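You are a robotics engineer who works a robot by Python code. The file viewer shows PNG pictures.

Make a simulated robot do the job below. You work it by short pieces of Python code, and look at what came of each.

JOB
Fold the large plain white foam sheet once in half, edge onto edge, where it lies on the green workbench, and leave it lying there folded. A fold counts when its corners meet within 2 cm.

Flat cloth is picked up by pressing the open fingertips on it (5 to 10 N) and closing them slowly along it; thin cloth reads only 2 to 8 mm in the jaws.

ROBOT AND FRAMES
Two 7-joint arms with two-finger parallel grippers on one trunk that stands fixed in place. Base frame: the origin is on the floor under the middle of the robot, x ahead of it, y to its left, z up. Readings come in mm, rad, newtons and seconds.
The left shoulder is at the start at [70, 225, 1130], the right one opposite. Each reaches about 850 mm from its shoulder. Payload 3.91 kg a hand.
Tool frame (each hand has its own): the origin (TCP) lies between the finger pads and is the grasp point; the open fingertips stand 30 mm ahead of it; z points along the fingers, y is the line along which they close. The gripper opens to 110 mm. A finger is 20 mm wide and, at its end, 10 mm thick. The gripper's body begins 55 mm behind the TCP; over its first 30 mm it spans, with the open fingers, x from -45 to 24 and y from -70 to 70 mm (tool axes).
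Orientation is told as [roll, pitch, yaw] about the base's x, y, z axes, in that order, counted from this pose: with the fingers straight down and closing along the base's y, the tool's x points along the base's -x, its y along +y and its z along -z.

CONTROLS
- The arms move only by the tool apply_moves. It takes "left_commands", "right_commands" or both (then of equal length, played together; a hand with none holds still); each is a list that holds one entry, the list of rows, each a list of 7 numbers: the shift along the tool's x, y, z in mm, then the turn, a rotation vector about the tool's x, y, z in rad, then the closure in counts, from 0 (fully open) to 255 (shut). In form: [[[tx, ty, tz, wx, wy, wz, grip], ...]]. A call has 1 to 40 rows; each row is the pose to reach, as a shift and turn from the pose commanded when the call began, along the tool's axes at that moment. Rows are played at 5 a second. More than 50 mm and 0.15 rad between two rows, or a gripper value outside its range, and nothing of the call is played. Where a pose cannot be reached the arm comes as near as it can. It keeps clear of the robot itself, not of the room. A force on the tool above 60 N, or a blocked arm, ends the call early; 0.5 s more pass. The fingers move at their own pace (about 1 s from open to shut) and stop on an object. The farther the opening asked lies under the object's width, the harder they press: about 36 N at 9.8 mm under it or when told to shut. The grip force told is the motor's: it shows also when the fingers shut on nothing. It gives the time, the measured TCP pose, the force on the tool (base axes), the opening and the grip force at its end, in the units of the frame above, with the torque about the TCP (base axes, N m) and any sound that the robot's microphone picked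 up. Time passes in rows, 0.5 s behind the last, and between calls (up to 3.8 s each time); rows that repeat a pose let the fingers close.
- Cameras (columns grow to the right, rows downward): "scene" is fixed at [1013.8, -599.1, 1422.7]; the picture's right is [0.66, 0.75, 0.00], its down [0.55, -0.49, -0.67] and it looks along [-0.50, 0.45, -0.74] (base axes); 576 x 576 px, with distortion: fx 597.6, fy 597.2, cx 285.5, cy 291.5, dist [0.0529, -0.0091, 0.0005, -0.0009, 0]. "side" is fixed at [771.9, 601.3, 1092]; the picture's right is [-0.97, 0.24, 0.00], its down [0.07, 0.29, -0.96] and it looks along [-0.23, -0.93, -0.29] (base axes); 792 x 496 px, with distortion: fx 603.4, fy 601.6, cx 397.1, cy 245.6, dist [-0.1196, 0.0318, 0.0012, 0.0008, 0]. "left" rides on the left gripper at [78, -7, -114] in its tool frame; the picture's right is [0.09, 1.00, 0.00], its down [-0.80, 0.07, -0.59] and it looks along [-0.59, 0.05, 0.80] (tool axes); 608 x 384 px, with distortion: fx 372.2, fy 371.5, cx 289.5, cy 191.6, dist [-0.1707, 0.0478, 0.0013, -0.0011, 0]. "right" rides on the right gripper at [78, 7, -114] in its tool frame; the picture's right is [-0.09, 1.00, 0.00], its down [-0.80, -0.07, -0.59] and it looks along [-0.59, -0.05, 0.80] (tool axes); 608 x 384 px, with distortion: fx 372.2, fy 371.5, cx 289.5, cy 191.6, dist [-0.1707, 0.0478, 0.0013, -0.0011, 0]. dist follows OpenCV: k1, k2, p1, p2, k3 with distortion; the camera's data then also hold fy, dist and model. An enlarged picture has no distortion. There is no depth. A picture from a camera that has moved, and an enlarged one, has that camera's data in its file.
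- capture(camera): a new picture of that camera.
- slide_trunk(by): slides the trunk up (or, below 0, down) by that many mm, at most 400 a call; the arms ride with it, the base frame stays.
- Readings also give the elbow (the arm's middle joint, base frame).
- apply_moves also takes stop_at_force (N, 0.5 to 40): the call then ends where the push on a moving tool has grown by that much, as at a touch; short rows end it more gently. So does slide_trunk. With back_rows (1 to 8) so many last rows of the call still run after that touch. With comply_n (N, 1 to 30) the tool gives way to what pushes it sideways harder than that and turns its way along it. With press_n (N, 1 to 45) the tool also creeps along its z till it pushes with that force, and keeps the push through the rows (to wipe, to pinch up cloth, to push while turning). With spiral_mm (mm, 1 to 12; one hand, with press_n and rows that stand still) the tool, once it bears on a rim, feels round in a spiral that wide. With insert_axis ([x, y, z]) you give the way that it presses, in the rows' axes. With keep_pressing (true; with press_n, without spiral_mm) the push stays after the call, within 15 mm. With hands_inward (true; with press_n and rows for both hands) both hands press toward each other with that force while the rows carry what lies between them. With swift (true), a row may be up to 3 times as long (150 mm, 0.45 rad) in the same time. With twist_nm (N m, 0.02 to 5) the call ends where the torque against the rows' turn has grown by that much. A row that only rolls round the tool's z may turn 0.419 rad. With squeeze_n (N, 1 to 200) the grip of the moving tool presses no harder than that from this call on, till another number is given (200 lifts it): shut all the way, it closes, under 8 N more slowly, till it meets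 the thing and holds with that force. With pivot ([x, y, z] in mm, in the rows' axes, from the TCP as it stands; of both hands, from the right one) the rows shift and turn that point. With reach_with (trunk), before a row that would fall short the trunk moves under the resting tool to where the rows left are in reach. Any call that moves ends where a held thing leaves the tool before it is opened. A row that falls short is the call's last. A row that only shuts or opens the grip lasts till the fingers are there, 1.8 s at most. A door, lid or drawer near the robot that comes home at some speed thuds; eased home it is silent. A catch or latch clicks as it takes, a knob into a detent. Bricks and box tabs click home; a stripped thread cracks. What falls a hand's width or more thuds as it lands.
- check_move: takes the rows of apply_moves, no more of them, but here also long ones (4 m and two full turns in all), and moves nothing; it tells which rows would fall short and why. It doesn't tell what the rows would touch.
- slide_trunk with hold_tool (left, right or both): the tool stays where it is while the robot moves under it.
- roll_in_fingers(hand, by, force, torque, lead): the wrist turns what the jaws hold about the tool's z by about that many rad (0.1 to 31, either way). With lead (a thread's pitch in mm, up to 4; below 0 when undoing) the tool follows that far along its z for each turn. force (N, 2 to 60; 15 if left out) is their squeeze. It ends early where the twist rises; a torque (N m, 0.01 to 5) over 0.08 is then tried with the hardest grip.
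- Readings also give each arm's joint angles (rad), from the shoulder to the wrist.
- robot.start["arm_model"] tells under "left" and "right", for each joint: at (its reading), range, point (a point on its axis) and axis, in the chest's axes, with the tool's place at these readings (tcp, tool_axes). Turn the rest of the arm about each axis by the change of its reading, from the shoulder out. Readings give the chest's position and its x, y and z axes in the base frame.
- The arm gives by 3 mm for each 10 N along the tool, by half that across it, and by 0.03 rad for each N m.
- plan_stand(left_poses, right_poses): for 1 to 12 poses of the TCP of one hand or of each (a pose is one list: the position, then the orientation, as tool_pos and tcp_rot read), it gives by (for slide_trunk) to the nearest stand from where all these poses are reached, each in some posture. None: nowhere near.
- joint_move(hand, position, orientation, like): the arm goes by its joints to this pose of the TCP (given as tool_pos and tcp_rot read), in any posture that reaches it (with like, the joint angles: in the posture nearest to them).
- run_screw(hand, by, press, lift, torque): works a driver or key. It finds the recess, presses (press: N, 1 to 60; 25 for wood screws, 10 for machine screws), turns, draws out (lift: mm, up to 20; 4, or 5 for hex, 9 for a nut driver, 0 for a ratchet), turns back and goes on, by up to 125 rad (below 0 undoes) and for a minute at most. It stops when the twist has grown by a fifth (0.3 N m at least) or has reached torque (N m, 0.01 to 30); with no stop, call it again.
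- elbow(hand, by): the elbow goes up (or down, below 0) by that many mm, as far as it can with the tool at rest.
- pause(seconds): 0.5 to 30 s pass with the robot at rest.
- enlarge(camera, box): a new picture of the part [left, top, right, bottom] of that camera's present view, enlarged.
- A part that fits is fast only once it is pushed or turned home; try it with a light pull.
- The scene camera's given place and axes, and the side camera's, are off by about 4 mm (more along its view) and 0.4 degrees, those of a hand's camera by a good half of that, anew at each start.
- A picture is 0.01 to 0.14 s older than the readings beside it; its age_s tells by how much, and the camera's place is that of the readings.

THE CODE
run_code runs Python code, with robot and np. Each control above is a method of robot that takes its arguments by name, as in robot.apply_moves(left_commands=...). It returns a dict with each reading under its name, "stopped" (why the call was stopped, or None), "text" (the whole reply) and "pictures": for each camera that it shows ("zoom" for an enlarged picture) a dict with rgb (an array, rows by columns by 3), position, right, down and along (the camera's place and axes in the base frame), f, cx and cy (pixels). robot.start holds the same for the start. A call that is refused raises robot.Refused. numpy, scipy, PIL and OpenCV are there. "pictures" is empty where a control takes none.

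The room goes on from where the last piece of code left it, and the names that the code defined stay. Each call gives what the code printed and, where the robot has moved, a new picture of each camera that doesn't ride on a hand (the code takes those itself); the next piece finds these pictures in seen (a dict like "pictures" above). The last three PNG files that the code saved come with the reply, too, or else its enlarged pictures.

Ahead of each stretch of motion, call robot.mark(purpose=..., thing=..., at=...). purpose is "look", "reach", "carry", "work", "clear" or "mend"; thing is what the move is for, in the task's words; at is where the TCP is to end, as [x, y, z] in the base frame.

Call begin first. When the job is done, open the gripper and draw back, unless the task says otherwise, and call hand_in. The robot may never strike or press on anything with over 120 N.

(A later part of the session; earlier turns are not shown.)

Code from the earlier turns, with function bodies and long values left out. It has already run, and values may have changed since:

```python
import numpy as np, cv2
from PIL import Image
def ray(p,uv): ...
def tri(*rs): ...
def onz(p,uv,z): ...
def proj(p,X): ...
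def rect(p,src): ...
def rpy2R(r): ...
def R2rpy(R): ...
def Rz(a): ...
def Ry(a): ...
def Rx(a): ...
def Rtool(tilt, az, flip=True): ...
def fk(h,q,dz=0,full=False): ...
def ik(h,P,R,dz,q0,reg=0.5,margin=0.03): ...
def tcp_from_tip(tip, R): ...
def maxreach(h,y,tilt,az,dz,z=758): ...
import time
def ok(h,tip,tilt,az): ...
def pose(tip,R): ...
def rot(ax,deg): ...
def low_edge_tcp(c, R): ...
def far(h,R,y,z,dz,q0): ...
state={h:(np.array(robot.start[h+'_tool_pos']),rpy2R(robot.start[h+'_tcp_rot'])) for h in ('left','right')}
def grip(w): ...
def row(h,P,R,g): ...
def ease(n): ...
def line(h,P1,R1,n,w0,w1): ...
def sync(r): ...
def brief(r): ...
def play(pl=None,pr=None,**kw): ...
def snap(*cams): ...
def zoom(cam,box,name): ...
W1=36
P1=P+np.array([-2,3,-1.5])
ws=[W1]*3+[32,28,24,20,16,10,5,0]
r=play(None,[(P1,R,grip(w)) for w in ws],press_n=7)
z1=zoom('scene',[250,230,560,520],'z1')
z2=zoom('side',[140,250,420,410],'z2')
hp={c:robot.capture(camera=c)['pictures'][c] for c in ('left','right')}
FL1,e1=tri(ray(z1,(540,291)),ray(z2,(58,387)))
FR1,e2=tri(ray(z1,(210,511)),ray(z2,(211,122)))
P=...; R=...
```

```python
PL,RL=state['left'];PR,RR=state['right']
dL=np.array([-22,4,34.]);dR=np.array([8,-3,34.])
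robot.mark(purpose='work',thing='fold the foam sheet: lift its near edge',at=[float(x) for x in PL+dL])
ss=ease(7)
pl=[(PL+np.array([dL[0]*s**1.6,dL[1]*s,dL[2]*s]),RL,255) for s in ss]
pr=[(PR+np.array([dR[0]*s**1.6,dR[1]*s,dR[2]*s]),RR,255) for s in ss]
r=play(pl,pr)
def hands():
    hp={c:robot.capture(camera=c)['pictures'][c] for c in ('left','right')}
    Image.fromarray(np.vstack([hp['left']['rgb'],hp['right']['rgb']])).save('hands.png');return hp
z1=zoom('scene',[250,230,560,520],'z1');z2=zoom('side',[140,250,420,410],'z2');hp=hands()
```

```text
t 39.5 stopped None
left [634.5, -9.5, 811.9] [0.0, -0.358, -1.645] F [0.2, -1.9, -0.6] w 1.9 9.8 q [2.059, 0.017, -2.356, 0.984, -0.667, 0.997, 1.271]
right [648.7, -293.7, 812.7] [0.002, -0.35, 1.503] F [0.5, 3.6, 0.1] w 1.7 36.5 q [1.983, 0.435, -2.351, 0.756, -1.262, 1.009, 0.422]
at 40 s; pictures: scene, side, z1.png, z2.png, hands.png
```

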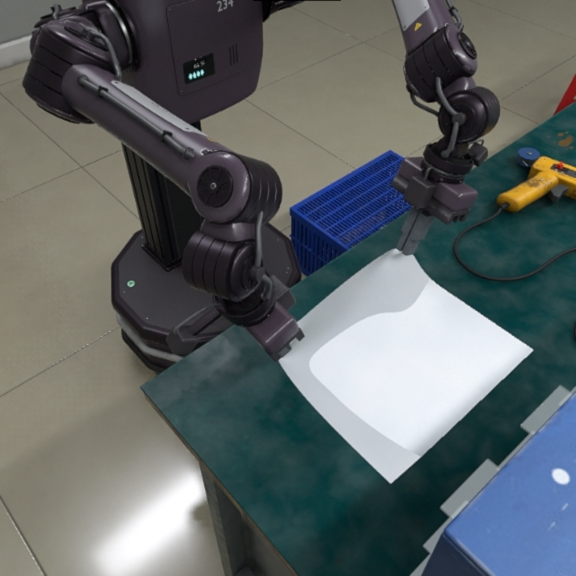

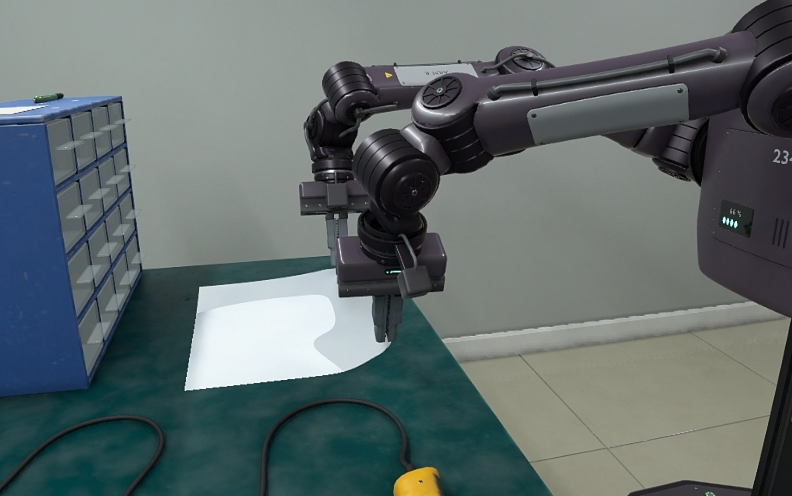

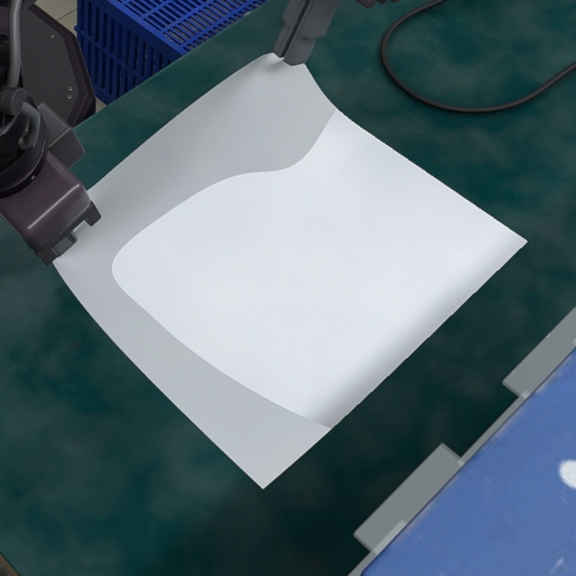

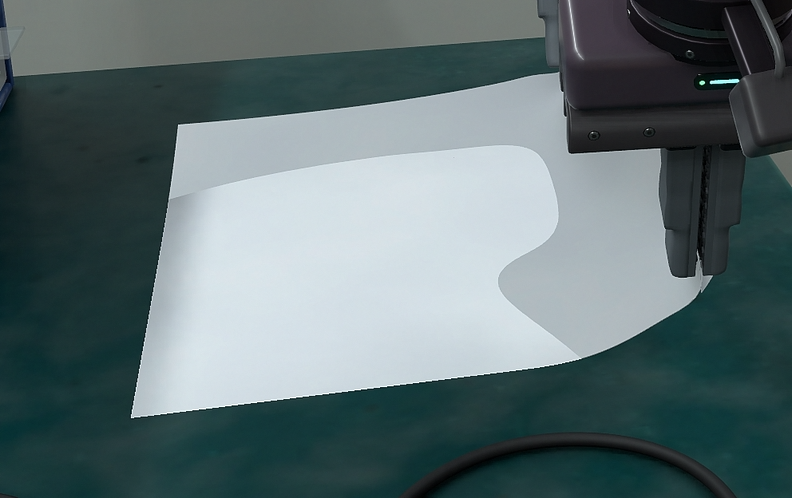

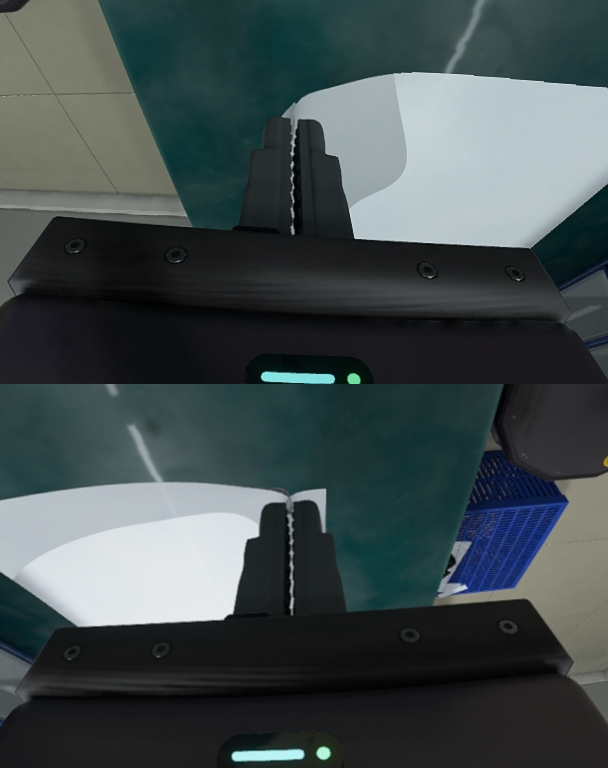

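```python
FL1,e1=tri(ray(z1,(527,241.5)),ray(z2,(131,418)));FR1,e2=tri(ray(z1,(263,489)),ray(z2,(178,124.5)))
print(FL1,e1,FR1,e2,np.linalg.norm(FL1-FR1))
print('boundary far edge',tri(ray(z1,(331,427)),ray(z2,(169,199))))
print('boundary left edge',tri(ray(z1,(335,112)),ray(z2,(580,358)),ray(hp['left'],(394,73))))
print('boundary tip',onz(z1,(113,268),750.5),onz(z2,(520,145),750.5))
z3=zoom('side',[300,300,420,390],'z3')
zr=zoom('right',[180,50,400,190],'zr');zl=zoom('left',[190,50,410,190],'zl')
```

```text
[863.6   -8.13 750.33] [np.float64(1.014856557311545), np.float64(1.0148565573116433)] [ 865.36 -306.16  761.31] [np.float64(1.0685257945877573), np.float64(1.068525794587482)] 298.22899827402216
boundary far edge (array([ 864.74, -234.19,  747.46]), [np.float64(0.4330263755211603), np.float64(0.43302637552120954)])
boundary left edge (array([684.33, -11.39, 750.55]), [np.float64(0.11794129181390095), np.float64(1.6182097362323946), np.float64(1.6416967371764977)])
boundary tip [ 677.52 -256.01  750.5 ] [ 680.9  -258.32  750.5 ]
at 40 s; pictures: z3.png, zr.png, zl.png
```

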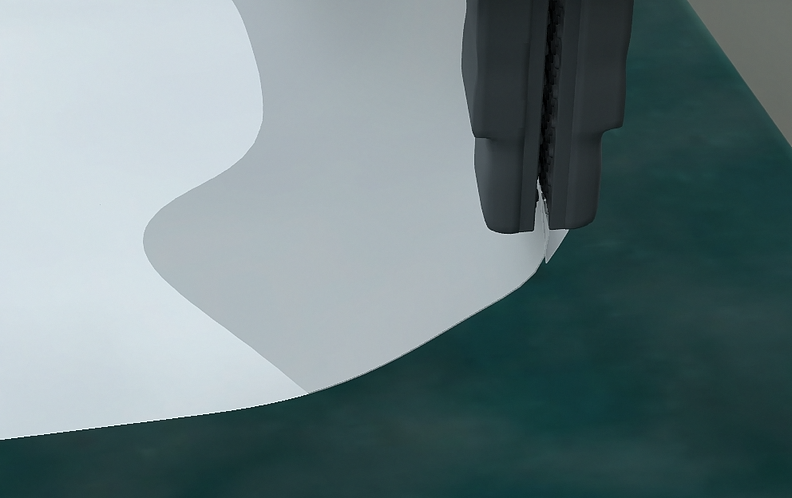

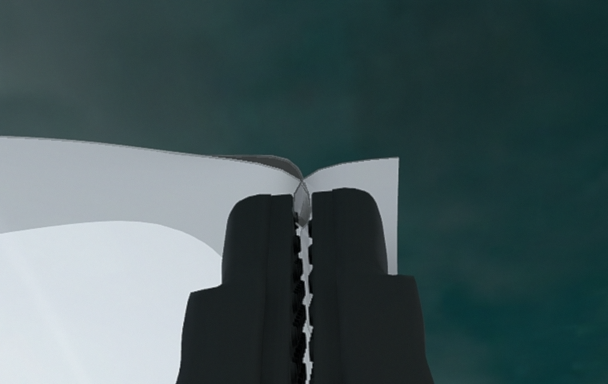

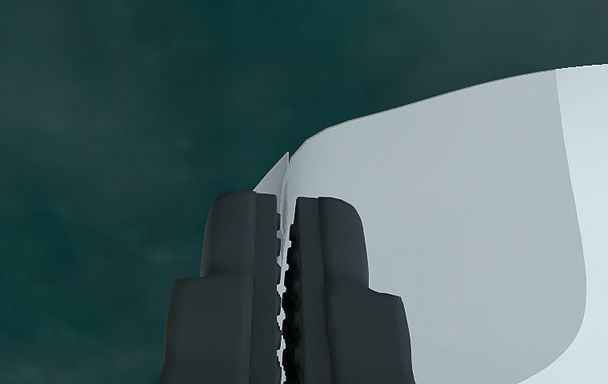

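```python
sync(r)
Y=np.array([0,1.,0])
RL0=state['left'][1];RR0=state['right'][1]
def tip(h): P,R=state[h];return P+30*R[:,2]
def tp(t,R,g=255): return (np.array(t,float)-30*R[:,2],R,g)
tL=tip('left');tR=tip('right');print(tL,tR)
ss=ease(9)
pl=[tp(tL+np.array([42*s**1.35,-3*min(1,3*s),54*s]),rot(Y,-8*s**1.5)@RL0) for s in ss]
pr=[tp(tR+np.array([38*s**1.35,2*min(1,3*s),52*s]),rot(Y,-8*s**1.5)@RR0) for s in ss]
c=robot.check_move(left_commands=[[row('left',*p) for p in pl]],right_commands=[[row('right',*p) for p in pr]])['text'];print(c)
if 'every row' in c:
    robot.mark(purpose='work',thing='fold the foam sheet',at=[float(x) for x in pl[-1][0]])
    r=play(pl,pr)
    z1=zoom('scene',[250,200,560,510],'z1');z2=zoom('side',[140,220,420,410],'z2');hp=hands()
```

```text
[633.72 -19.98 783.8 ] [ 649.34 -283.43  784.52]
every row is in reach
t 41.9 stopped None
left [672.3, -11.9, 866.2] [0.146, -0.338, -1.696] F [-0.9, 0.7, 0.8] w 1.9 10.1 q [2.1, -0.049, -2.396, 0.834, -0.656, 1.025, 1.234]
right [680.4, -291.0, 862.7] [-0.15, -0.35, 1.557] F [-0.2, 0.8, -0.3] w 1.7 36.3 q [2.026, 0.387, -2.349, 0.654, -1.22, 1.016, 0.414]
at 42 s; pictures: scene, side, z1.png, z2.png, hands.png
```

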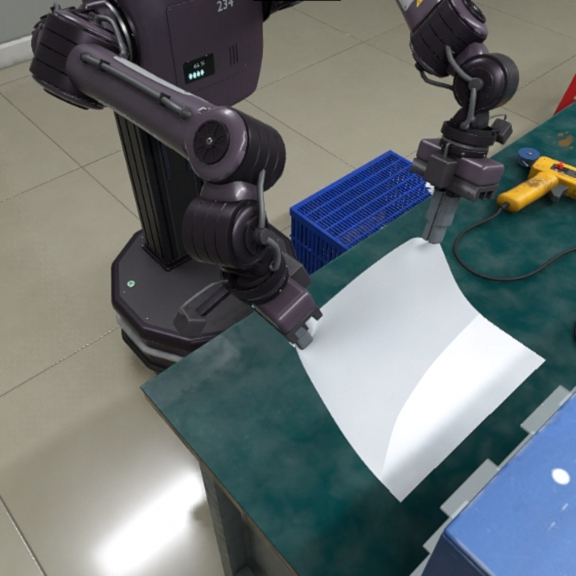

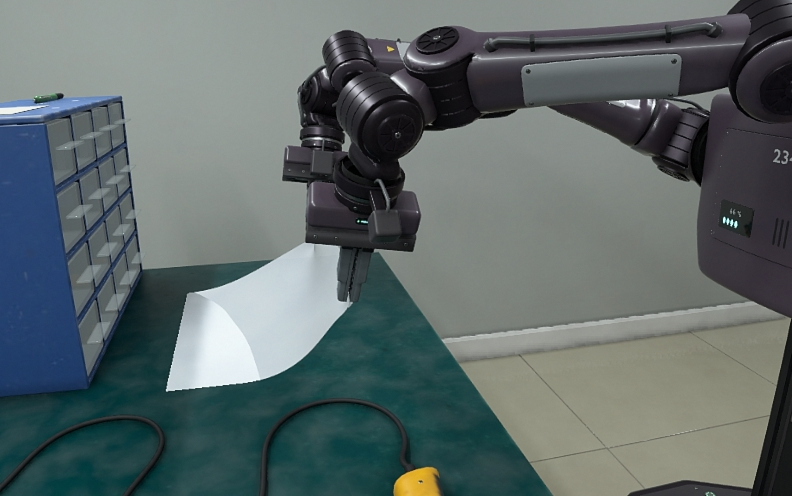

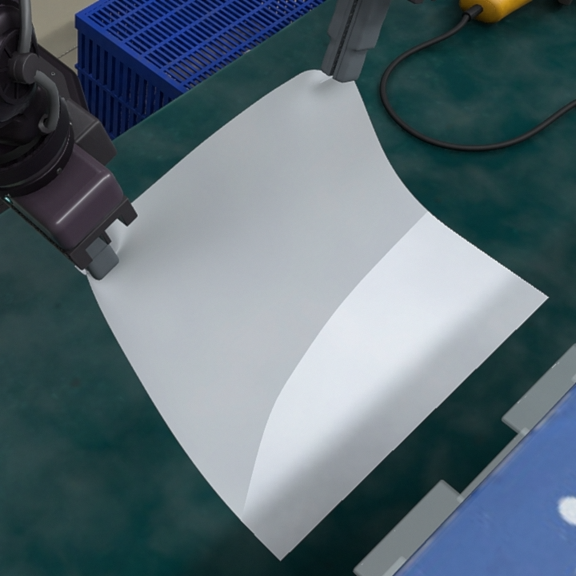

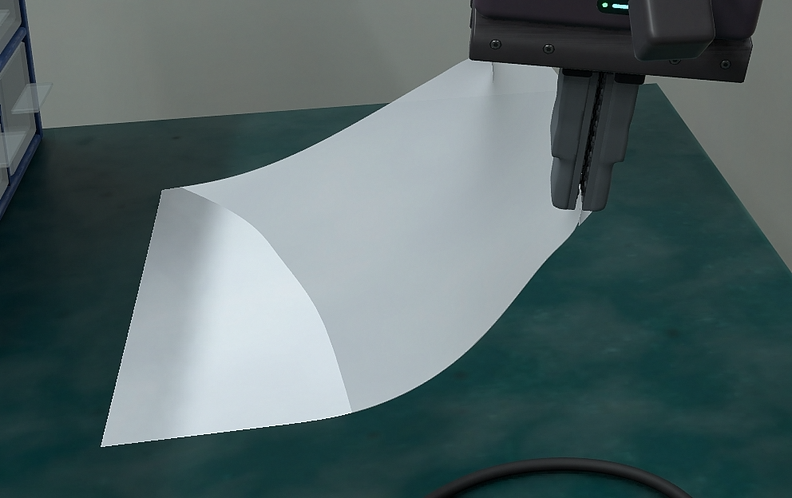

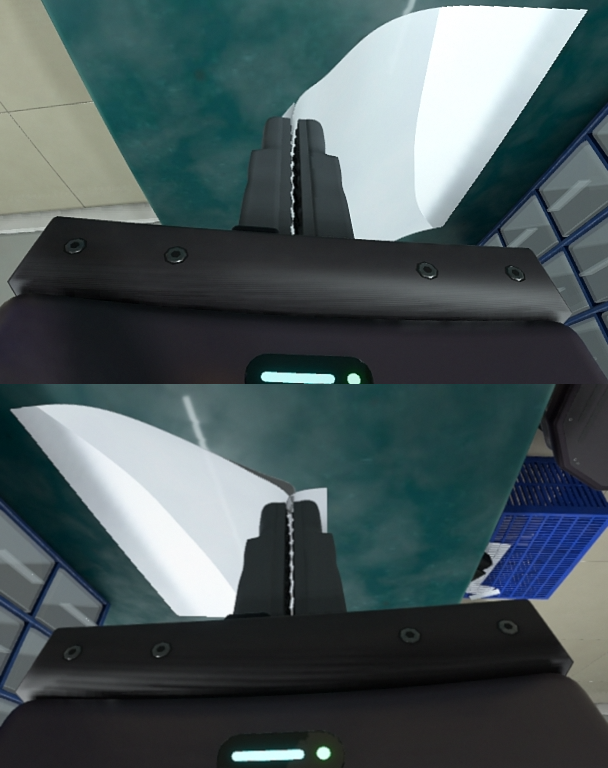

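```python
sync(r)
FL1,e1=tri(ray(z1,(549,297.5)),ray(z2,(101,446.5)),ray(hp['left'],(587,10)));FR1,e2=tri(ray(z1,(281,560)),ray(z2,(162,190)),ray(hp['right'],(10,25)))
print(FL1,e1,FR1,e2)
def curve3(pa,ca,pb,cb):
    cb=np.array(cb,float);t=np.linspace(0,len(cb)-1,300)
    d=np.c_[np.interp(t,range(len(cb)),cb[:,0]),np.interp(t,range(len(cb)),cb[:,1])]
    rb=[ray(pb,x) for x in d];out=[]
    for uv in ca:
        ra=ray(pa,uv)
        e=[abs((o-ra[0])@np.cross(ra[1],dd))/np.linalg.norm(np.cross(ra[1],dd)) for o,dd in rb]
        out.append(tri(ra,rb[int(np.argmin(e))])[0])
    return np.array(out)
def ony(p,uv,y):
    o,d=ray(p,uv);return o+d*(y-o[1])/d[1]
Ls=[(101,446.5),(230,430),(300,421),(352,411),(400,395),(440,373),(480,340),(520,293),(550,257),(578,227)]
Rs=[(162,190),(200,184),(250,172),(300,152),(350,126),(400,98),(467,60)]
print(np.array([ony(z2,u,-8) for u in Ls]));print(np.array([ony(z2,u,-303) for u in Rs]))
print(curve3(z1,[(549,297.5),(480,248),(428,211),(405,183),(385,148),(368,110),(356,84)],z2,Ls))
print(curve3(z1,[(281,560),(243,518),(200,465),(160,408),(120,345),(92,290)],z2,Rs+[(500,42)]))
print(tip('left'),tip('right'))
```

```text
[884.37 -10.55 750.91] [np.float64(1.178390545698735), np.float64(1.712720580894084), np.float64(0.8090104314896714)] [ 884.65 -309.04  750.12] [np.float64(1.691908903348532), np.float64(1.3678262110053996), np.float64(1.4816301349370107)]
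[[882.17  -8.   752.38]
 [830.35  -8.   752.94]
 [801.44  -8.   753.28]
 [779.48  -8.   755.13]
 [758.76  -8.   760.13]
 [741.13  -8.   768.53]
 [723.19  -8.   782.26]
 [705.01  -8.   802.65]
 [691.44  -8.   818.22]
 [678.86  -8.   831.01]]
[[ 883.23 -303.    753.68]
 [ 861.4  -303.    755.48]
 [ 832.13 -303.    760.5 ]
 [ 802.14 -303.    770.7 ]
 [ 771.65 -303.    784.82]
 [ 740.91 -303.    800.31]
 [ 699.44 -303.    821.49]]
[[884.12 -10.92 750.57]
 [824.8  -10.32 751.7 ]
 [776.85 -11.41 753.88]
 [750.65  -9.32 763.26]
 [724.56  -7.31 781.62]
 [701.6   -7.46 806.87]
 [685.79  -7.88 824.08]]
[[ 885.26 -310.17  750.8 ]
 [ 853.39 -309.01  754.72]
 [ 813.07 -307.7   765.37]
 [ 773.11 -305.87  783.18]
 [ 730.9  -302.76  805.5 ]
 [ 696.37 -296.53  825.18]]
[675.4  -22.21 838.2 ] [ 685.02 -280.89  834.84]
at 42 s; pictures: none, as the robot has not moved
```

```python
from scipy.optimize import minimize
import PIL.ImageDraw as ID
class Strip:
    # nodes from the held end (0) to the free end; lengths in mm, forces in units of weight per mm
    def __init__(s,L,Lb,mu,n=24):
        s.n=n;s.h=L/n;s.B=Lb**3;s.mu=mu;s.th=np.zeros(n);s.p0=np.zeros(2);s.k=300.
        s.m=np.full(n+1,s.h);s.m[[0,-1]]/=2;s.N=s.m.copy()
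    def X(s,th=None,p0=None):
        th=s.th if th is None else th;p0=s.p0 if p0 is None else p0
        return p0+np.vstack([[0,0],np.cumsum(s.h*np.c_[np.cos(th),np.sin(th)],0)])
    def step(s,p0=None,a0=0,kr=0):
        Xo=s.X();free=p0 is None
        for it in range(2):
            N=s.N.copy()
            def f(v):
                th=v[:s.n];p=v[s.n:]*50 if free else p0
                X=s.X(th,p);d=np.diff(th);pen=np.minimum(X[:,1],0);dx=X[:,0]-Xo[:,0];sq=np.sqrt(dx*dx+0.15**2)
                E=s.B/s.h/2*d@d+s.m@X[:,1]+s.k/2*pen@pen+s.mu*N@sq+kr/2*(th[0]-a0)**2+0.002*((X-Xo)**2).sum()
                G=np.c_[s.mu*N*dx/sq,s.m+s.k*pen]+0.004*(X-Xo)
                C=np.cumsum(G[::-1],0)[::-1]
                g=s.h*(-np.sin(th)*C[1:,0]+np.cos(th)*C[1:,1])
                g[1:]+=s.B/s.h*d;g[:-1]-=s.B/s.h*d;g[0]+=kr*(th[0]-a0)
                if free:g=np.r_[g,C[0]*50]
                return E/1e3,g/1e3
            v=np.r_[s.th,s.p0/50] if free else s.th
            o=minimize(f,v,jac=True,method='BFGS',options={'maxiter':300,'gtol':1e-3})
            s.th=o.x[:s.n];s.p0=o.x[s.n:]*50 if free else np.array(p0,float)
            s.N=0.3*N+0.7*(-s.k*np.minimum(s.X()[:,1],0))
        return s.X()
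def draw(curves,name,x0=520,x1=1000,z1=330):
    sc=1.6;im=Image.new('RGB',(int((x1-x0)*sc),int((z1+15)*sc)),'white');d=ID.Draw(im)
    for x in range(550,x1,50): d.line([((x-x0)*sc,0),((x-x0)*sc,im.size[1])],fill=(225,225,225));d.text(((x-x0)*sc,z1*sc+5),str(x),fill=0)
    for z in range(0,z1,50): d.line([(0,(z1-z)*sc),(im.size[0],(z1-z)*sc)],fill=(225,225,225))
    cols=['red','green','blue','orange','purple','black','brown','magenta','gray']
    for i,c in enumerate(curves): d.line([((x-x0)*sc,(z1-z)*sc) for x,z in c],fill=cols[i%9],width=2)
    im.save(name);return im
t0=time.time()
for Lb in (28,36,45,55):
  for mu in (0.4,0.8):
    for kf in (0.0,1/40):
        s=Strip(227,Lb,mu);s.p0=np.array([648.,0])
        path=[np.array([648-7*t,33*t]) for t in np.linspace(.2,1,5)]+[np.array([641+40*t**1.35,33+53*t]) for t in np.linspace(.1,1,8)]
        for i,p in enumerate(path):
            X=s.step(p,np.radians(-20),kf*Lb**3)
            if i==4: xa=X[-1,0];la=X[np.argmax(X[:,1]<2),0]
        print(Lb,mu,round(kf,3),'stage1 end',round(xa),'2mm at',round(la),'| stage2 end',round(X[-1,0]),'2mm at',round(X[np.argmax(X[:,1]<2),0]),'max slope',round(np.degrees(-s.th.min())))
print(time.time()-t0)
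```

```text
28 0.4 0.0 stage1 end 859 2mm at 698 | stage2 end 857 2mm at 744 max slope 76
28 0.4 0.025 stage1 end 859 2mm at 699 | stage2 end 858 2mm at 744 max slope 73
28 0.8 0.0 stage1 end 860 2mm at 709 | stage2 end 859 2mm at 746 max slope 74
28 0.8 0.025 stage1 end 861 2mm at 709 | stage2 end 860 2mm at 746 max slope 71
36 0.4 0.0 stage1 end 860 2mm at 708 | stage2 end 858 2mm at 745 max slope 76
36 0.4 0.025 stage1 end 860 2mm at 709 | stage2 end 859 2mm at 746 max slope 71
36 0.8 0.0 stage1 end 861 2mm at 719 | stage2 end 860 2mm at 746 max slope 74
36 0.8 0.025 stage1 end 861 2mm at 719 | stage2 end 860 2mm at 747 max slope 70
45 0.4 0.0 stage1 end 860 2mm at 709 | stage2 end 860 2mm at 746 max slope 76
45 0.4 0.025 stage1 end 861 2mm at 719 | stage2 end 861 2mm at 747 max slope 70
45 0.8 0.0 stage1 end 861 2mm at 719 | stage2 end 861 2mm at 757 max slope 75
45 0.8 0.025 stage1 end 862 2mm at 729 | stage2 end 861 2mm at 748 max slope 69
55 0.4 0.0 stage1 end 861 2mm at 719 | stage2 end 861 2mm at 757 max slope 75
55 0.4 0.025 stage1 end 862 2mm at 729 | stage2 end 865 2mm at 760 max slope 66
55 0.8 0.0 stage1 end 862 2mm at 729 | stage2 end 861 2mm at 757 max slope 74
55 0.8 0.025 stage1 end 862 2mm at 730 | stage2 end 862 2mm at 749 max slope 68
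8.106995820999146
at 42 s; pictures: none, as the robot has not moved
```

```python
t0=time.time()
for Lb in (30,40,50,65):
  for mu in (0.3,0.7):
    for kf,a0 in ((0.3,-5),(0.3,-25)):
        s=Strip(227,Lb,mu);s.p0=np.array([648.,0])
        path=[np.array([648-7*t,33*t]) for t in np.linspace(.2,1,5)]+[np.array([641+40*t**1.35,33+53*t]) for t in np.linspace(.1,1,8)]
        for i,p in enumerate(path):
            X=s.step(p,np.radians(a0),kf*Lb**3)
            if i==4: xa=X[-1,0];la=X[np.argmax(X[:,1]<2),0]
        print(Lb,mu,a0,'stage1 end',round(xa),'2mm at',round(la),'| stage2 end',round(X[-1,0]),'2mm at',round(X[np.argmax(X[:,1]<2),0]),'max slope',round(np.degrees(-s.th.min())))
print(time.time()-t0)
z1=zoom('scene',[250,200,560,510],'z1');z3=zoom('side',[290,220,400,330],'z3');zr=zoom('right',[160,50,400,200],'zr')
```

```text
30 0.3 -5 stage1 end 861 2mm at 709 | stage2 end 860 2mm at 746 max slope 73
30 0.3 -25 stage1 end 860 2mm at 708 | stage2 end 859 2mm at 746 max slope 74
30 0.7 -5 stage1 end 861 2mm at 720 | stage2 end 861 2mm at 747 max slope 72
30 0.7 -25 stage1 end 861 2mm at 719 | stage2 end 860 2mm at 747 max slope 72
40 0.3 -5 stage1 end 862 2mm at 729 | stage2 end 863 2mm at 759 max slope 71
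40 0.3 -25 stage1 end 861 2mm at 719 | stage2 end 862 2mm at 748 max slope 71
40 0.7 -5 stage1 end 862 2mm at 730 | stage2 end 862 2mm at 758 max slope 72
40 0.7 -25 stage1 end 861 2mm at 720 | stage2 end 861 2mm at 748 max slope 72
50 0.3 -5 stage1 end 862 2mm at 740 | stage2 end 873 2mm at 788 max slope 57
50 0.3 -25 stage1 end 861 2mm at 720 | stage2 end 871 2mm at 776 max slope 59
50 0.7 -5 stage1 end 863 2mm at 749 | stage2 end 864 2mm at 760 max slope 70
50 0.7 -25 stage1 end 862 2mm at 729 | stage2 end 863 2mm at 749 max slope 70
65 0.3 -5 stage1 end 863 2mm at 759 | stage2 end 881 2mm at 824 max slope 45
65 0.3 -25 stage1 end 862 2mm at 730 | stage2 end 879 2mm at 803 max slope 47
65 0.7 -5 stage1 end 864 2mm at 760 | stage2 end 878 2mm at 802 max slope 50
65 0.7 -25 stage1 end 862 2mm at 739 | stage2 end 874 2mm at 789 max slope 54
7.352757215499878
at 42 s; pictures: z1.png, z3.png, zr.png
```

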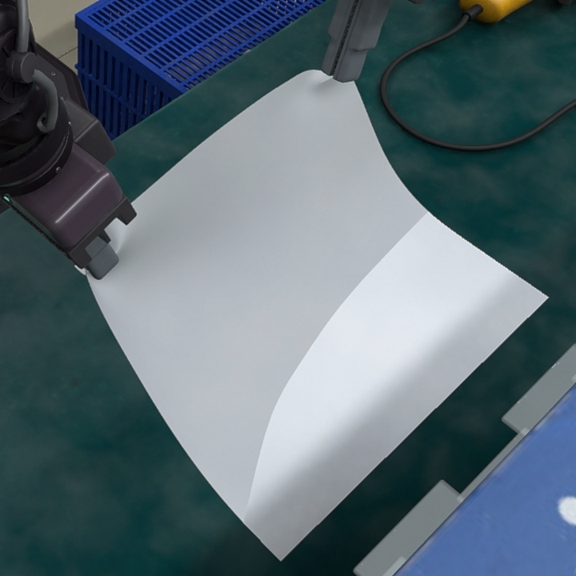

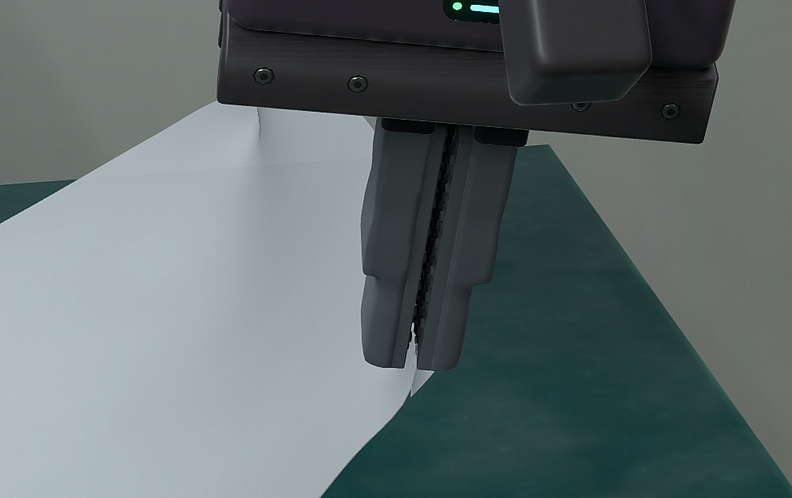

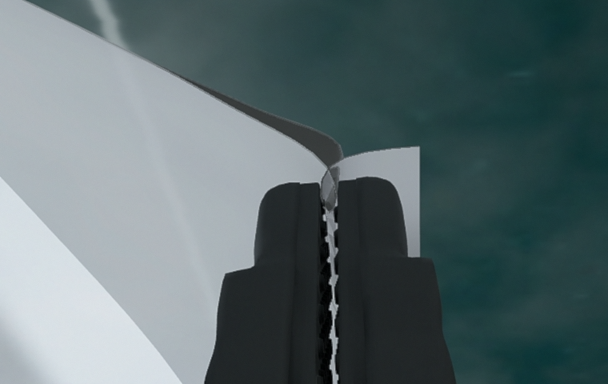

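```python
t0=time.time();cur=[]
for Lb in (35,45,52,58,65):
    s=Strip(270,Lb,0.5,n=27)
    # start as a teardrop, edges together
    t=(np.arange(27)+.5)/27
    s.th=np.interp(t,[0,0.1,0.3,0.7,1],np.radians([35,35,0,-180,-180]));s.p0=np.array([650.,0])
    X=s.X();s.p0[1]-=X[:,1].min()
    for i in range(3): X=s.step(np.array([650.,0.]))
    d0=X[0,0]-X[-1,0]
    for i in range(14): X=s.step(None)
    print(Lb,'offset',round(d0),'->',(X[0]-X[-1]).round(1),'height',X[:,1].max().round(1),'length',(X[:,0].max()-X[:,0].min()).round(), 'N top',s.N[:4].sum().round(1));cur.append(X)
draw(cur,'sim.png');print(time.time()-t0)
```

```text
35 offset 8 -> [ 8.3 -0. ] height 31.1 length 127.0 N top 38.7
45 offset 8 -> [38.8 -0. ] height 42.0 length 137.0 N top 8.2
52 offset 8 -> [13.9  0. ] height 48.2 length 121.0 N top 4.2
58 offset 8 -> [270.  -0.] height -0.0 length 270.0 N top 34.8
65 offset 8 -> [270.  -0.] height -0.0 length 270.0 N top 34.8
2.1738040447235107
at 42 s; pictures: sim.png
```

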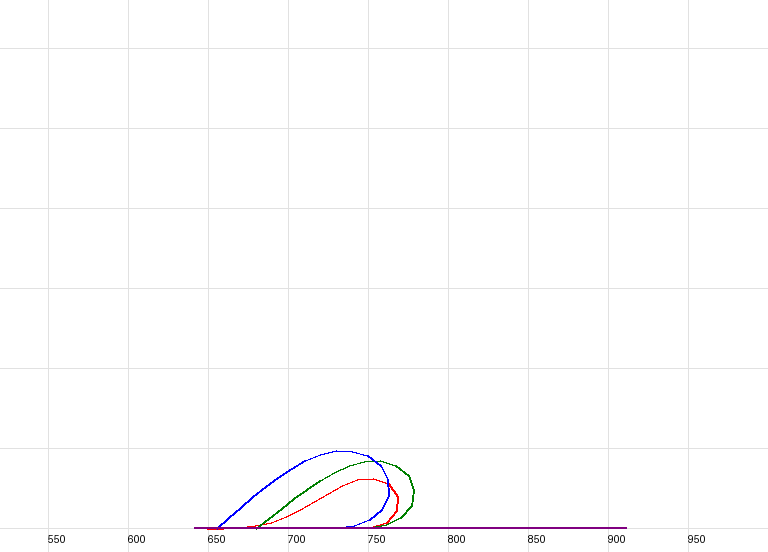

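```python
from scipy.interpolate import PchipInterpolator
def sim(Lb,mu,kf,a00,way,n=6):
    s=Strip(227,Lb,mu);s.p0=np.array([648.,0])
    path=[np.array([648-7*t,33*t]) for t in np.linspace(.2,1,3)]+[np.array([641+40*t**1.35,33+53*t]) for t in np.linspace(.25,1,4)]
    for p in path: s.step(p,np.radians(a00),kf*Lb**3)
    way=np.array(way,float);f=PchipInterpolator(range(len(way)),way);cur=[]
    for i in range(len(way)-1):
        for t in np.linspace(0,1,n+1)[1:]:
            x,z,ph=f(i+t);X=s.step(np.array([x,z]),np.radians(a00+ph),kf*Lb**3)
        cur.append(X)
    return cur
way=[(681,86,8),(650,150,2),(625,205,0),(680,205,10),(735,185,25),(755,140,38),(745,80,48),(720,30,50)]
ims=[]
for Lb,mu,kf,a00 in ((40,0.5,0.1,-30),(50,0.3,0.1,-25),(50,0.7,0.3,-20),(65,0.5,0.3,-20)):
    cur=sim(Lb,mu,kf,a00,way);print(Lb,mu,[c[-1].round().tolist() for c in cur])
    ims.append(np.array(draw(cur,'sim.png',x0=540,x1=920,z1=240)))
Image.fromarray(np.vstack([np.hstack(ims[:2]),np.hstack(ims[2:])])).save('sim.png')
```

```text
40 0.5 [[789.0, -0.0], [706.0, -0.0], [707.0, -0.0], [707.0, -0.0], [707.0, -0.0], [706.0, -0.0], [706.0, -0.0]]
50 0.3 [[796.0, -0.0], [713.0, -0.0], [714.0, -0.0], [714.0, -0.0], [713.0, -0.0], [712.0, -0.0], [712.0, -0.0]]
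50 0.7 [[804.0, -0.0], [711.0, -0.0], [711.0, -0.0], [711.0, -0.0], [711.0, -0.0], [711.0, -0.0], [710.0, -0.0]]
65 0.5 [[814.0, -0.0], [708.0, -0.0], [708.0, -0.0], [721.0, -0.0], [722.0, -0.0], [722.0, 0.0], [722.0, -0.0]]
at 42 s; pictures: sim.png
```

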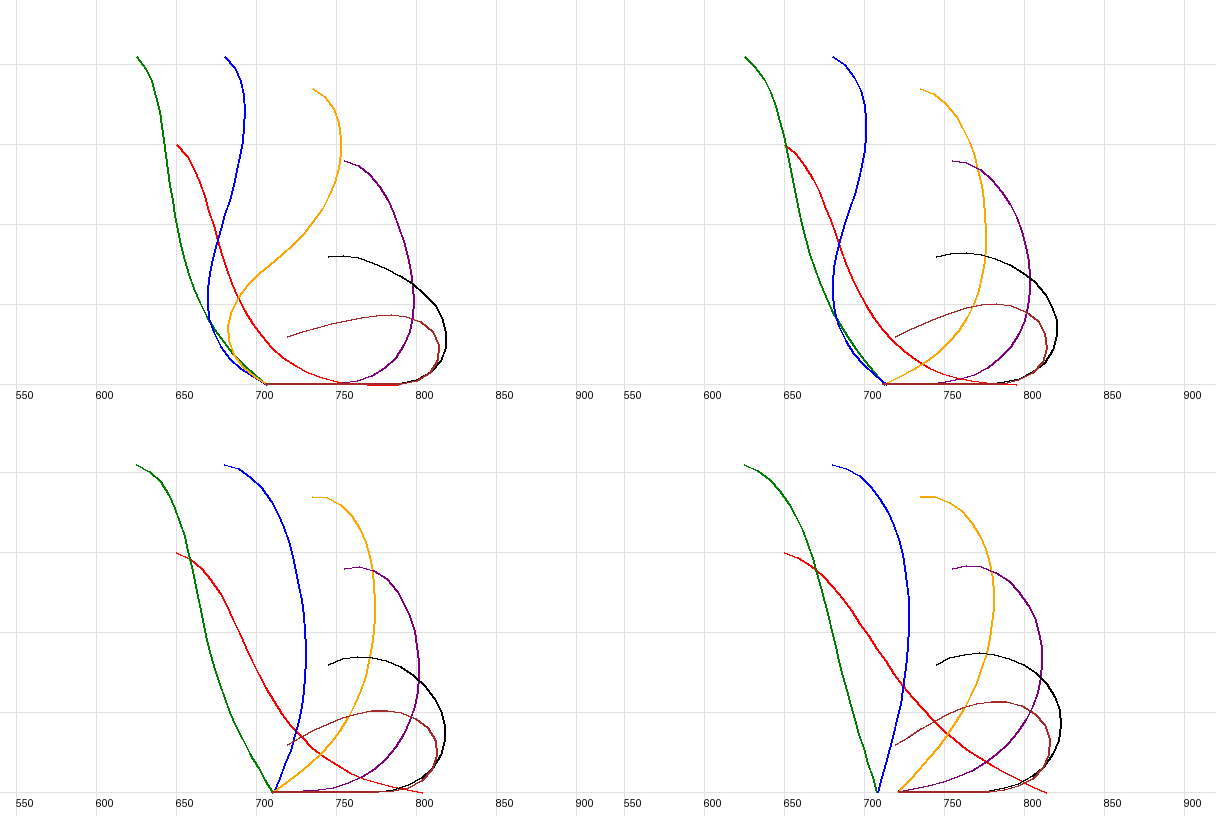

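```python
def path(h,way,n):
    # way: rows of tip x,y,z and forward lean in degrees, the first being the present pose
    R0_={'left':RL0,'right':RR0}[h]
    way=np.array(way,float);f=PchipInterpolator(range(len(way)),way)
    out=[]
    for s in ease(n):
        x,y,z,ph=f(s*(len(way)-1));out.append(tp([x,y,z],rot(Y,-ph)@R0_))
    return out
def go(wl,wr,n,purpose='work',thing='fold the foam sheet',**kw):
    pl=path('left',wl,n);pr=path('right',wr,n)
    c=robot.check_move(left_commands=[[row('left',*p) for p in pl]],right_commands=[[row('right',*p) for p in pr]])['text'];print(c)
    if 'every row' not in c: return None
    robot.mark(purpose=purpose,thing=thing,at=[float(x) for x in pl[-1][0]])
    return play(pl,pr,**kw)
tL=tip('left');tR=tip('right')
rr=go([[*tL,8],[655,-21,904,5],[640,-21,962,3]],[[*tR,8],[660,-282,896,3],[640,-282,948,0]],11)
if rr:
    r=rr;z1=zoom('scene',[220,110,560,450],'z1');z2=zoom('side',[160,120,440,410],'z2');hp=hands()
```

```text
right hand would fall short: row 4, 5, 6, 7, 8, 9, 10, 11 (row 4: joint 3 at its end (1 is at the shoulder); short by 12.0 mm and 0.017 rad; the last pose is in reach with the trunk moved by 100.0 mm; with reach_with the robot looks for a place from which the rows are in reach)
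at 42 s; pictures: scene, side
```

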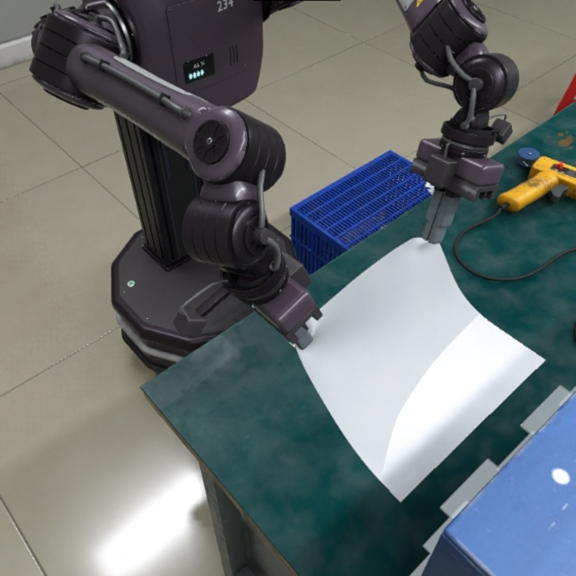

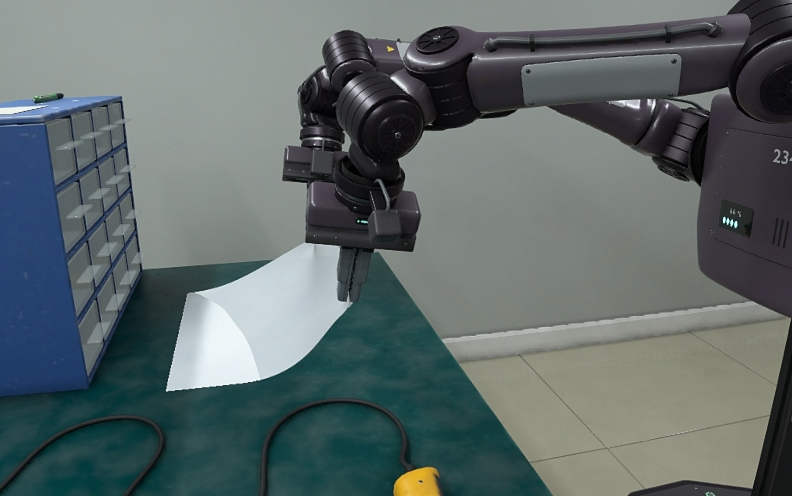

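```python
okall=True
for h,y,R0_ in (('left',-21,RL0),('right',-282,RR0)):
    q=np.array(r[h+'_joint angles'])
    for x,z,ph in ((640,955,3),(690,955,14),(740,935,28),(760,890,38),(750,830,46),(720,775,48)):
        P,R,_=tp([x,y,z],rot(Y,-ph)@R0_);q,e,er=ik(h,P,R,-60,q,margin=0.08);print(h,x,z,ph,q,round(e,1),round(er,3));okall&=e<3
print(okall)
```

```text
left 640 955 3 [ 2.15 -0.02 -2.37  0.92 -0.71  1.09  1.25] 0.0 0.0
left 690 955 14 [ 2.12 -0.03 -2.38  0.86 -0.63  0.93  1.22] 0.0 0.0
left 740 935 28 [ 2.07  0.   -2.37  0.91 -0.52  0.63  1.19] 0.0 0.0
left 760 890 38 [ 2.    0.05 -2.39  1.02 -0.4   0.33  1.17] 0.0 0.0
left 750 830 46 [ 1.93  0.09 -2.43  1.19 -0.27  0.01  1.15] 0.0 0.0
left 720 775 48 [ 1.87  0.1  -2.47  1.3  -0.2  -0.18  1.13] 0.0 0.0
right 640 955 3 [ 2.11  0.43 -2.37  0.78 -1.34  1.04  0.38] 0.0 0.0
right 690 955 14 [ 2.07  0.5  -2.22  0.8  -1.17  0.84  0.46] 0.0 0.0
right 740 935 28 [ 1.98  0.63 -2.08  0.94 -0.9   0.57  0.53] 0.0 0.0
right 760 890 38 [ 1.86  0.75 -2.03  1.09 -0.64  0.36  0.53] 0.0 0.0
right 750 830 46 [ 1.73  0.88 -2.03  1.27 -0.38  0.17  0.49] 0.0 0.0
right 720 775 48 [ 1.63  0.95 -2.06  1.38 -0.23  0.07  0.44] 0.0 0.0
True
at 42 s; pictures: none, as the robot has not moved
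```

```python
robot.mark(purpose='work',thing='fold the foam sheet: raise its near edge',at=[640,-11,985])
r=robot.slide_trunk(by=100);brief(r);sync(r)
if r['stopped'] is None:
    tL=tip('left');tR=tip('right');print(tL,tR)
    rr=go([[*tL,8],[642,-21.5,957,3]],[[*tR,8],[642,-282,943,1]],5)
    if rr: r=rr
z1=zoom('scene',[220,110,560,450],'z1');z2=zoom('side',[160,120,440,410],'z2');hp=hands()
```

```text
t 43.7 stopped None
left [674.9, -12.5, 964.5] [0.146, -0.34, -1.696] F [0.6, -0.6, 1.2] w 1.9 10.3 q [2.103, -0.049, -2.416, 0.846, -0.614, 1.028, 1.269]
right [682.9, -292.1, 963.8] [-0.149, -0.35, 1.557] F [0.7, 1.0, -0.2] w 1.7 36.3 q [2.023, 0.384, -2.349, 0.648, -1.223, 1.018, 0.41]
[677.99 -22.87 936.52] [ 687.49 -281.99  935.93]
every row is in reach
t 45.8 stopped None
left [639.0, -11.8, 986.8] [0.058, -0.35, -1.666] F [-0.5, -0.2, 0.7] w 1.9 9.9 q [2.18, -0.003, -2.372, 0.956, -0.681, 1.084, 1.283]
right [639.1, -292.1, 973.4] [-0.013, -0.351, 1.508] F [-0.2, 0.1, -0.3] w 1.7 36.3 q [2.122, 0.421, -2.44, 0.808, -1.283, 1.101, 0.438]
at 46 s; pictures: scene, side, z1.png, z2.png, hands.png
```

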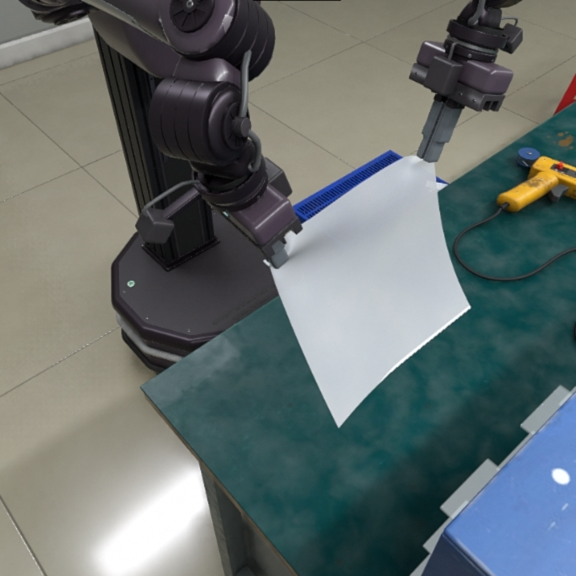

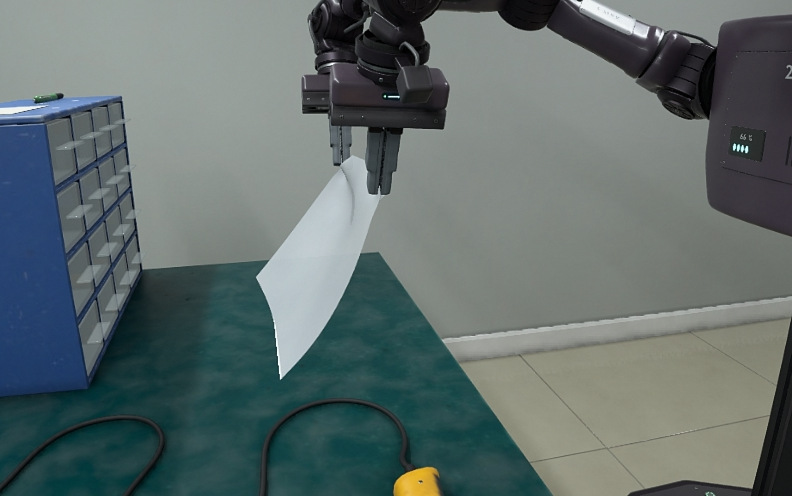

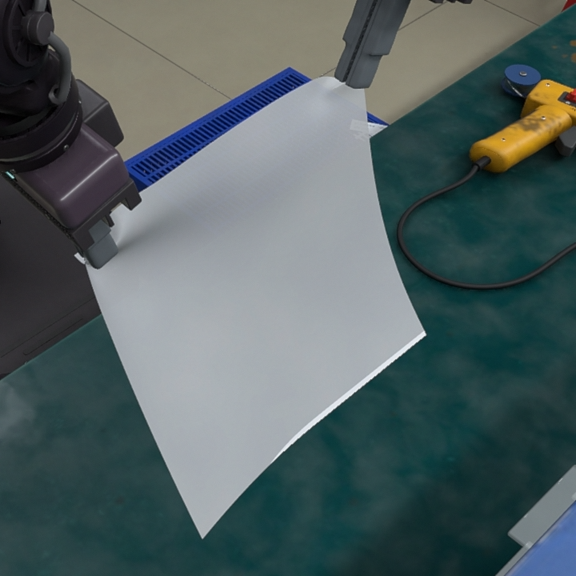

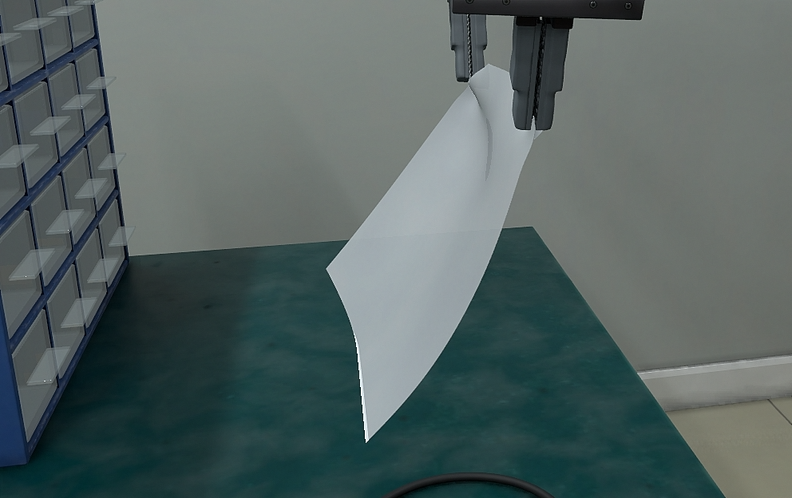

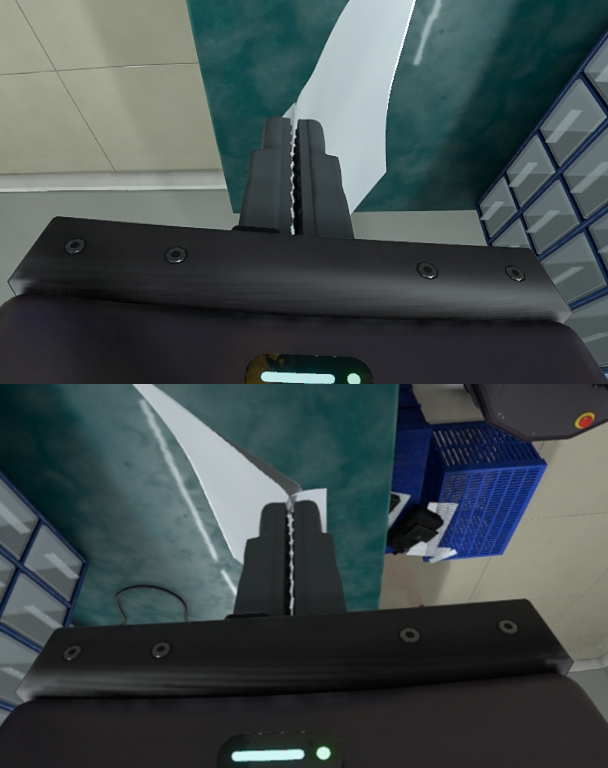

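```python
sync(r)
print(tri(ray(z1,(426,335)),ray(z2,(366,442))),tri(ray(z1,(202.5,539)),ray(z2,(326,269)),ray(hp['left'],(386,172))))
print(onz(z1,(350,395),750),onz(z1,(277,458),750))
print(np.array([ony(z2,u,-10) for u in [(366,442),(400,403),(440,350),(470,298),(495,237),(515,183),(535,140)]]))
print(tip('left'),tip('right'))
for h,y,R0_ in (('left',-21,RL0),('right',-282,RR0)):
  for x in (640,615,590):
    q=np.array(r[h+'_joint angles']);best=None
    for ph in range(0,-45,-5):
        P,R,_=tp([x,y,975],rot(Y,-ph)@R0_);q,e,er=ik(h,P,R,-60,q,margin=0.06)
        if e>1.5:break
        best=(ph,q)
    print(h,x,best)
```

```text
(array([759.29,  -9.44, 750.67]), [np.float64(1.5660051813580187), np.float64(1.5660051813580271)]) (array([ 778.39, -305.45,  769.78]), [np.float64(1.5398814842339084), np.float64(1.3196067005652943), np.float64(0.2459741639173003)])
[ 759.07 -110.07  750.  ] [ 761.09 -201.84  750.  ]
[[757.78 -10.   750.86]
 [734.08 -10.   776.76]
 [706.21 -10.   812.13]
 [685.3  -10.   846.99]
 [667.88 -10.   887.69]
 [654.21 -10.   922.99]
 [640.89 -10.   950.4 ]]
[639.75 -22.19 958.67] [ 640.14 -281.83  945.23]
left 640 (-5, array([ 2.08, -0.15, -2.51,  0.63, -0.74,  1.42,  1.22]))
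left 615 (-10, array([ 2.12, -0.11, -2.51,  0.73, -0.64,  1.46,  1.35]))
left 590 (-15, array([ 2.15, -0.09, -2.48,  0.8 , -0.66,  1.5 ,  1.37]))
right 640 None
right 615 (0, array([ 2.21,  0.43, -2.47,  0.87, -1.35,  1.14,  0.41]))
right 590 (0, array([ 2.27,  0.56, -2.37,  1.06, -1.36,  1.  ,  0.48]))
at 46 s; pictures: none, as the robot has not moved
```

```python
def Rh(h,ph,yaw): return rot(Y,-ph)@Rz(yaw)@{'left':RL0,'right':RR0}[h]
def path(h,way,n):
    # way: rows of tip x,y,z, forward lean and yaw in degrees, the first being the present pose
    way=np.array(way,float);f=PchipInterpolator(range(len(way)),way)
    return [tp(v[:3],Rh(h,v[3],v[4])) for v in (f(s*(len(way)-1)) for s in ease(n))]
tL=tip('left');tR=tip('right')
rr=go([[*tL,3,0],[640,-22.5,975,0,12]],[[*tR,1,0],[640,-281,960,-2,-28]],7)
if rr:
    r=rr;z1=zoom('scene',[220,110,560,450],'z1');z2=zoom('side',[160,120,440,410],'z2');hp=hands()
```

```text
every row is in reach
t 47.8 stopped None
left [639.5, -12.0, 1001.5] [0.0, -0.36, -1.428] F [-0.5, -0.6, 0.0] w 1.9 10.2 q [2.19, 0.0, -2.318, 0.935, -0.785, 1.063, 1.433]
right [635.4, -289.1, 988.5] [0.031, -0.33, 1.005] F [0.3, 0.9, -0.5] w 1.7 36.1 q [2.169, 0.581, -2.197, 1.009, -1.318, 0.777, 1.009]
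at 48 s; pictures: scene, side, z1.png, z2.png, hands.png
```

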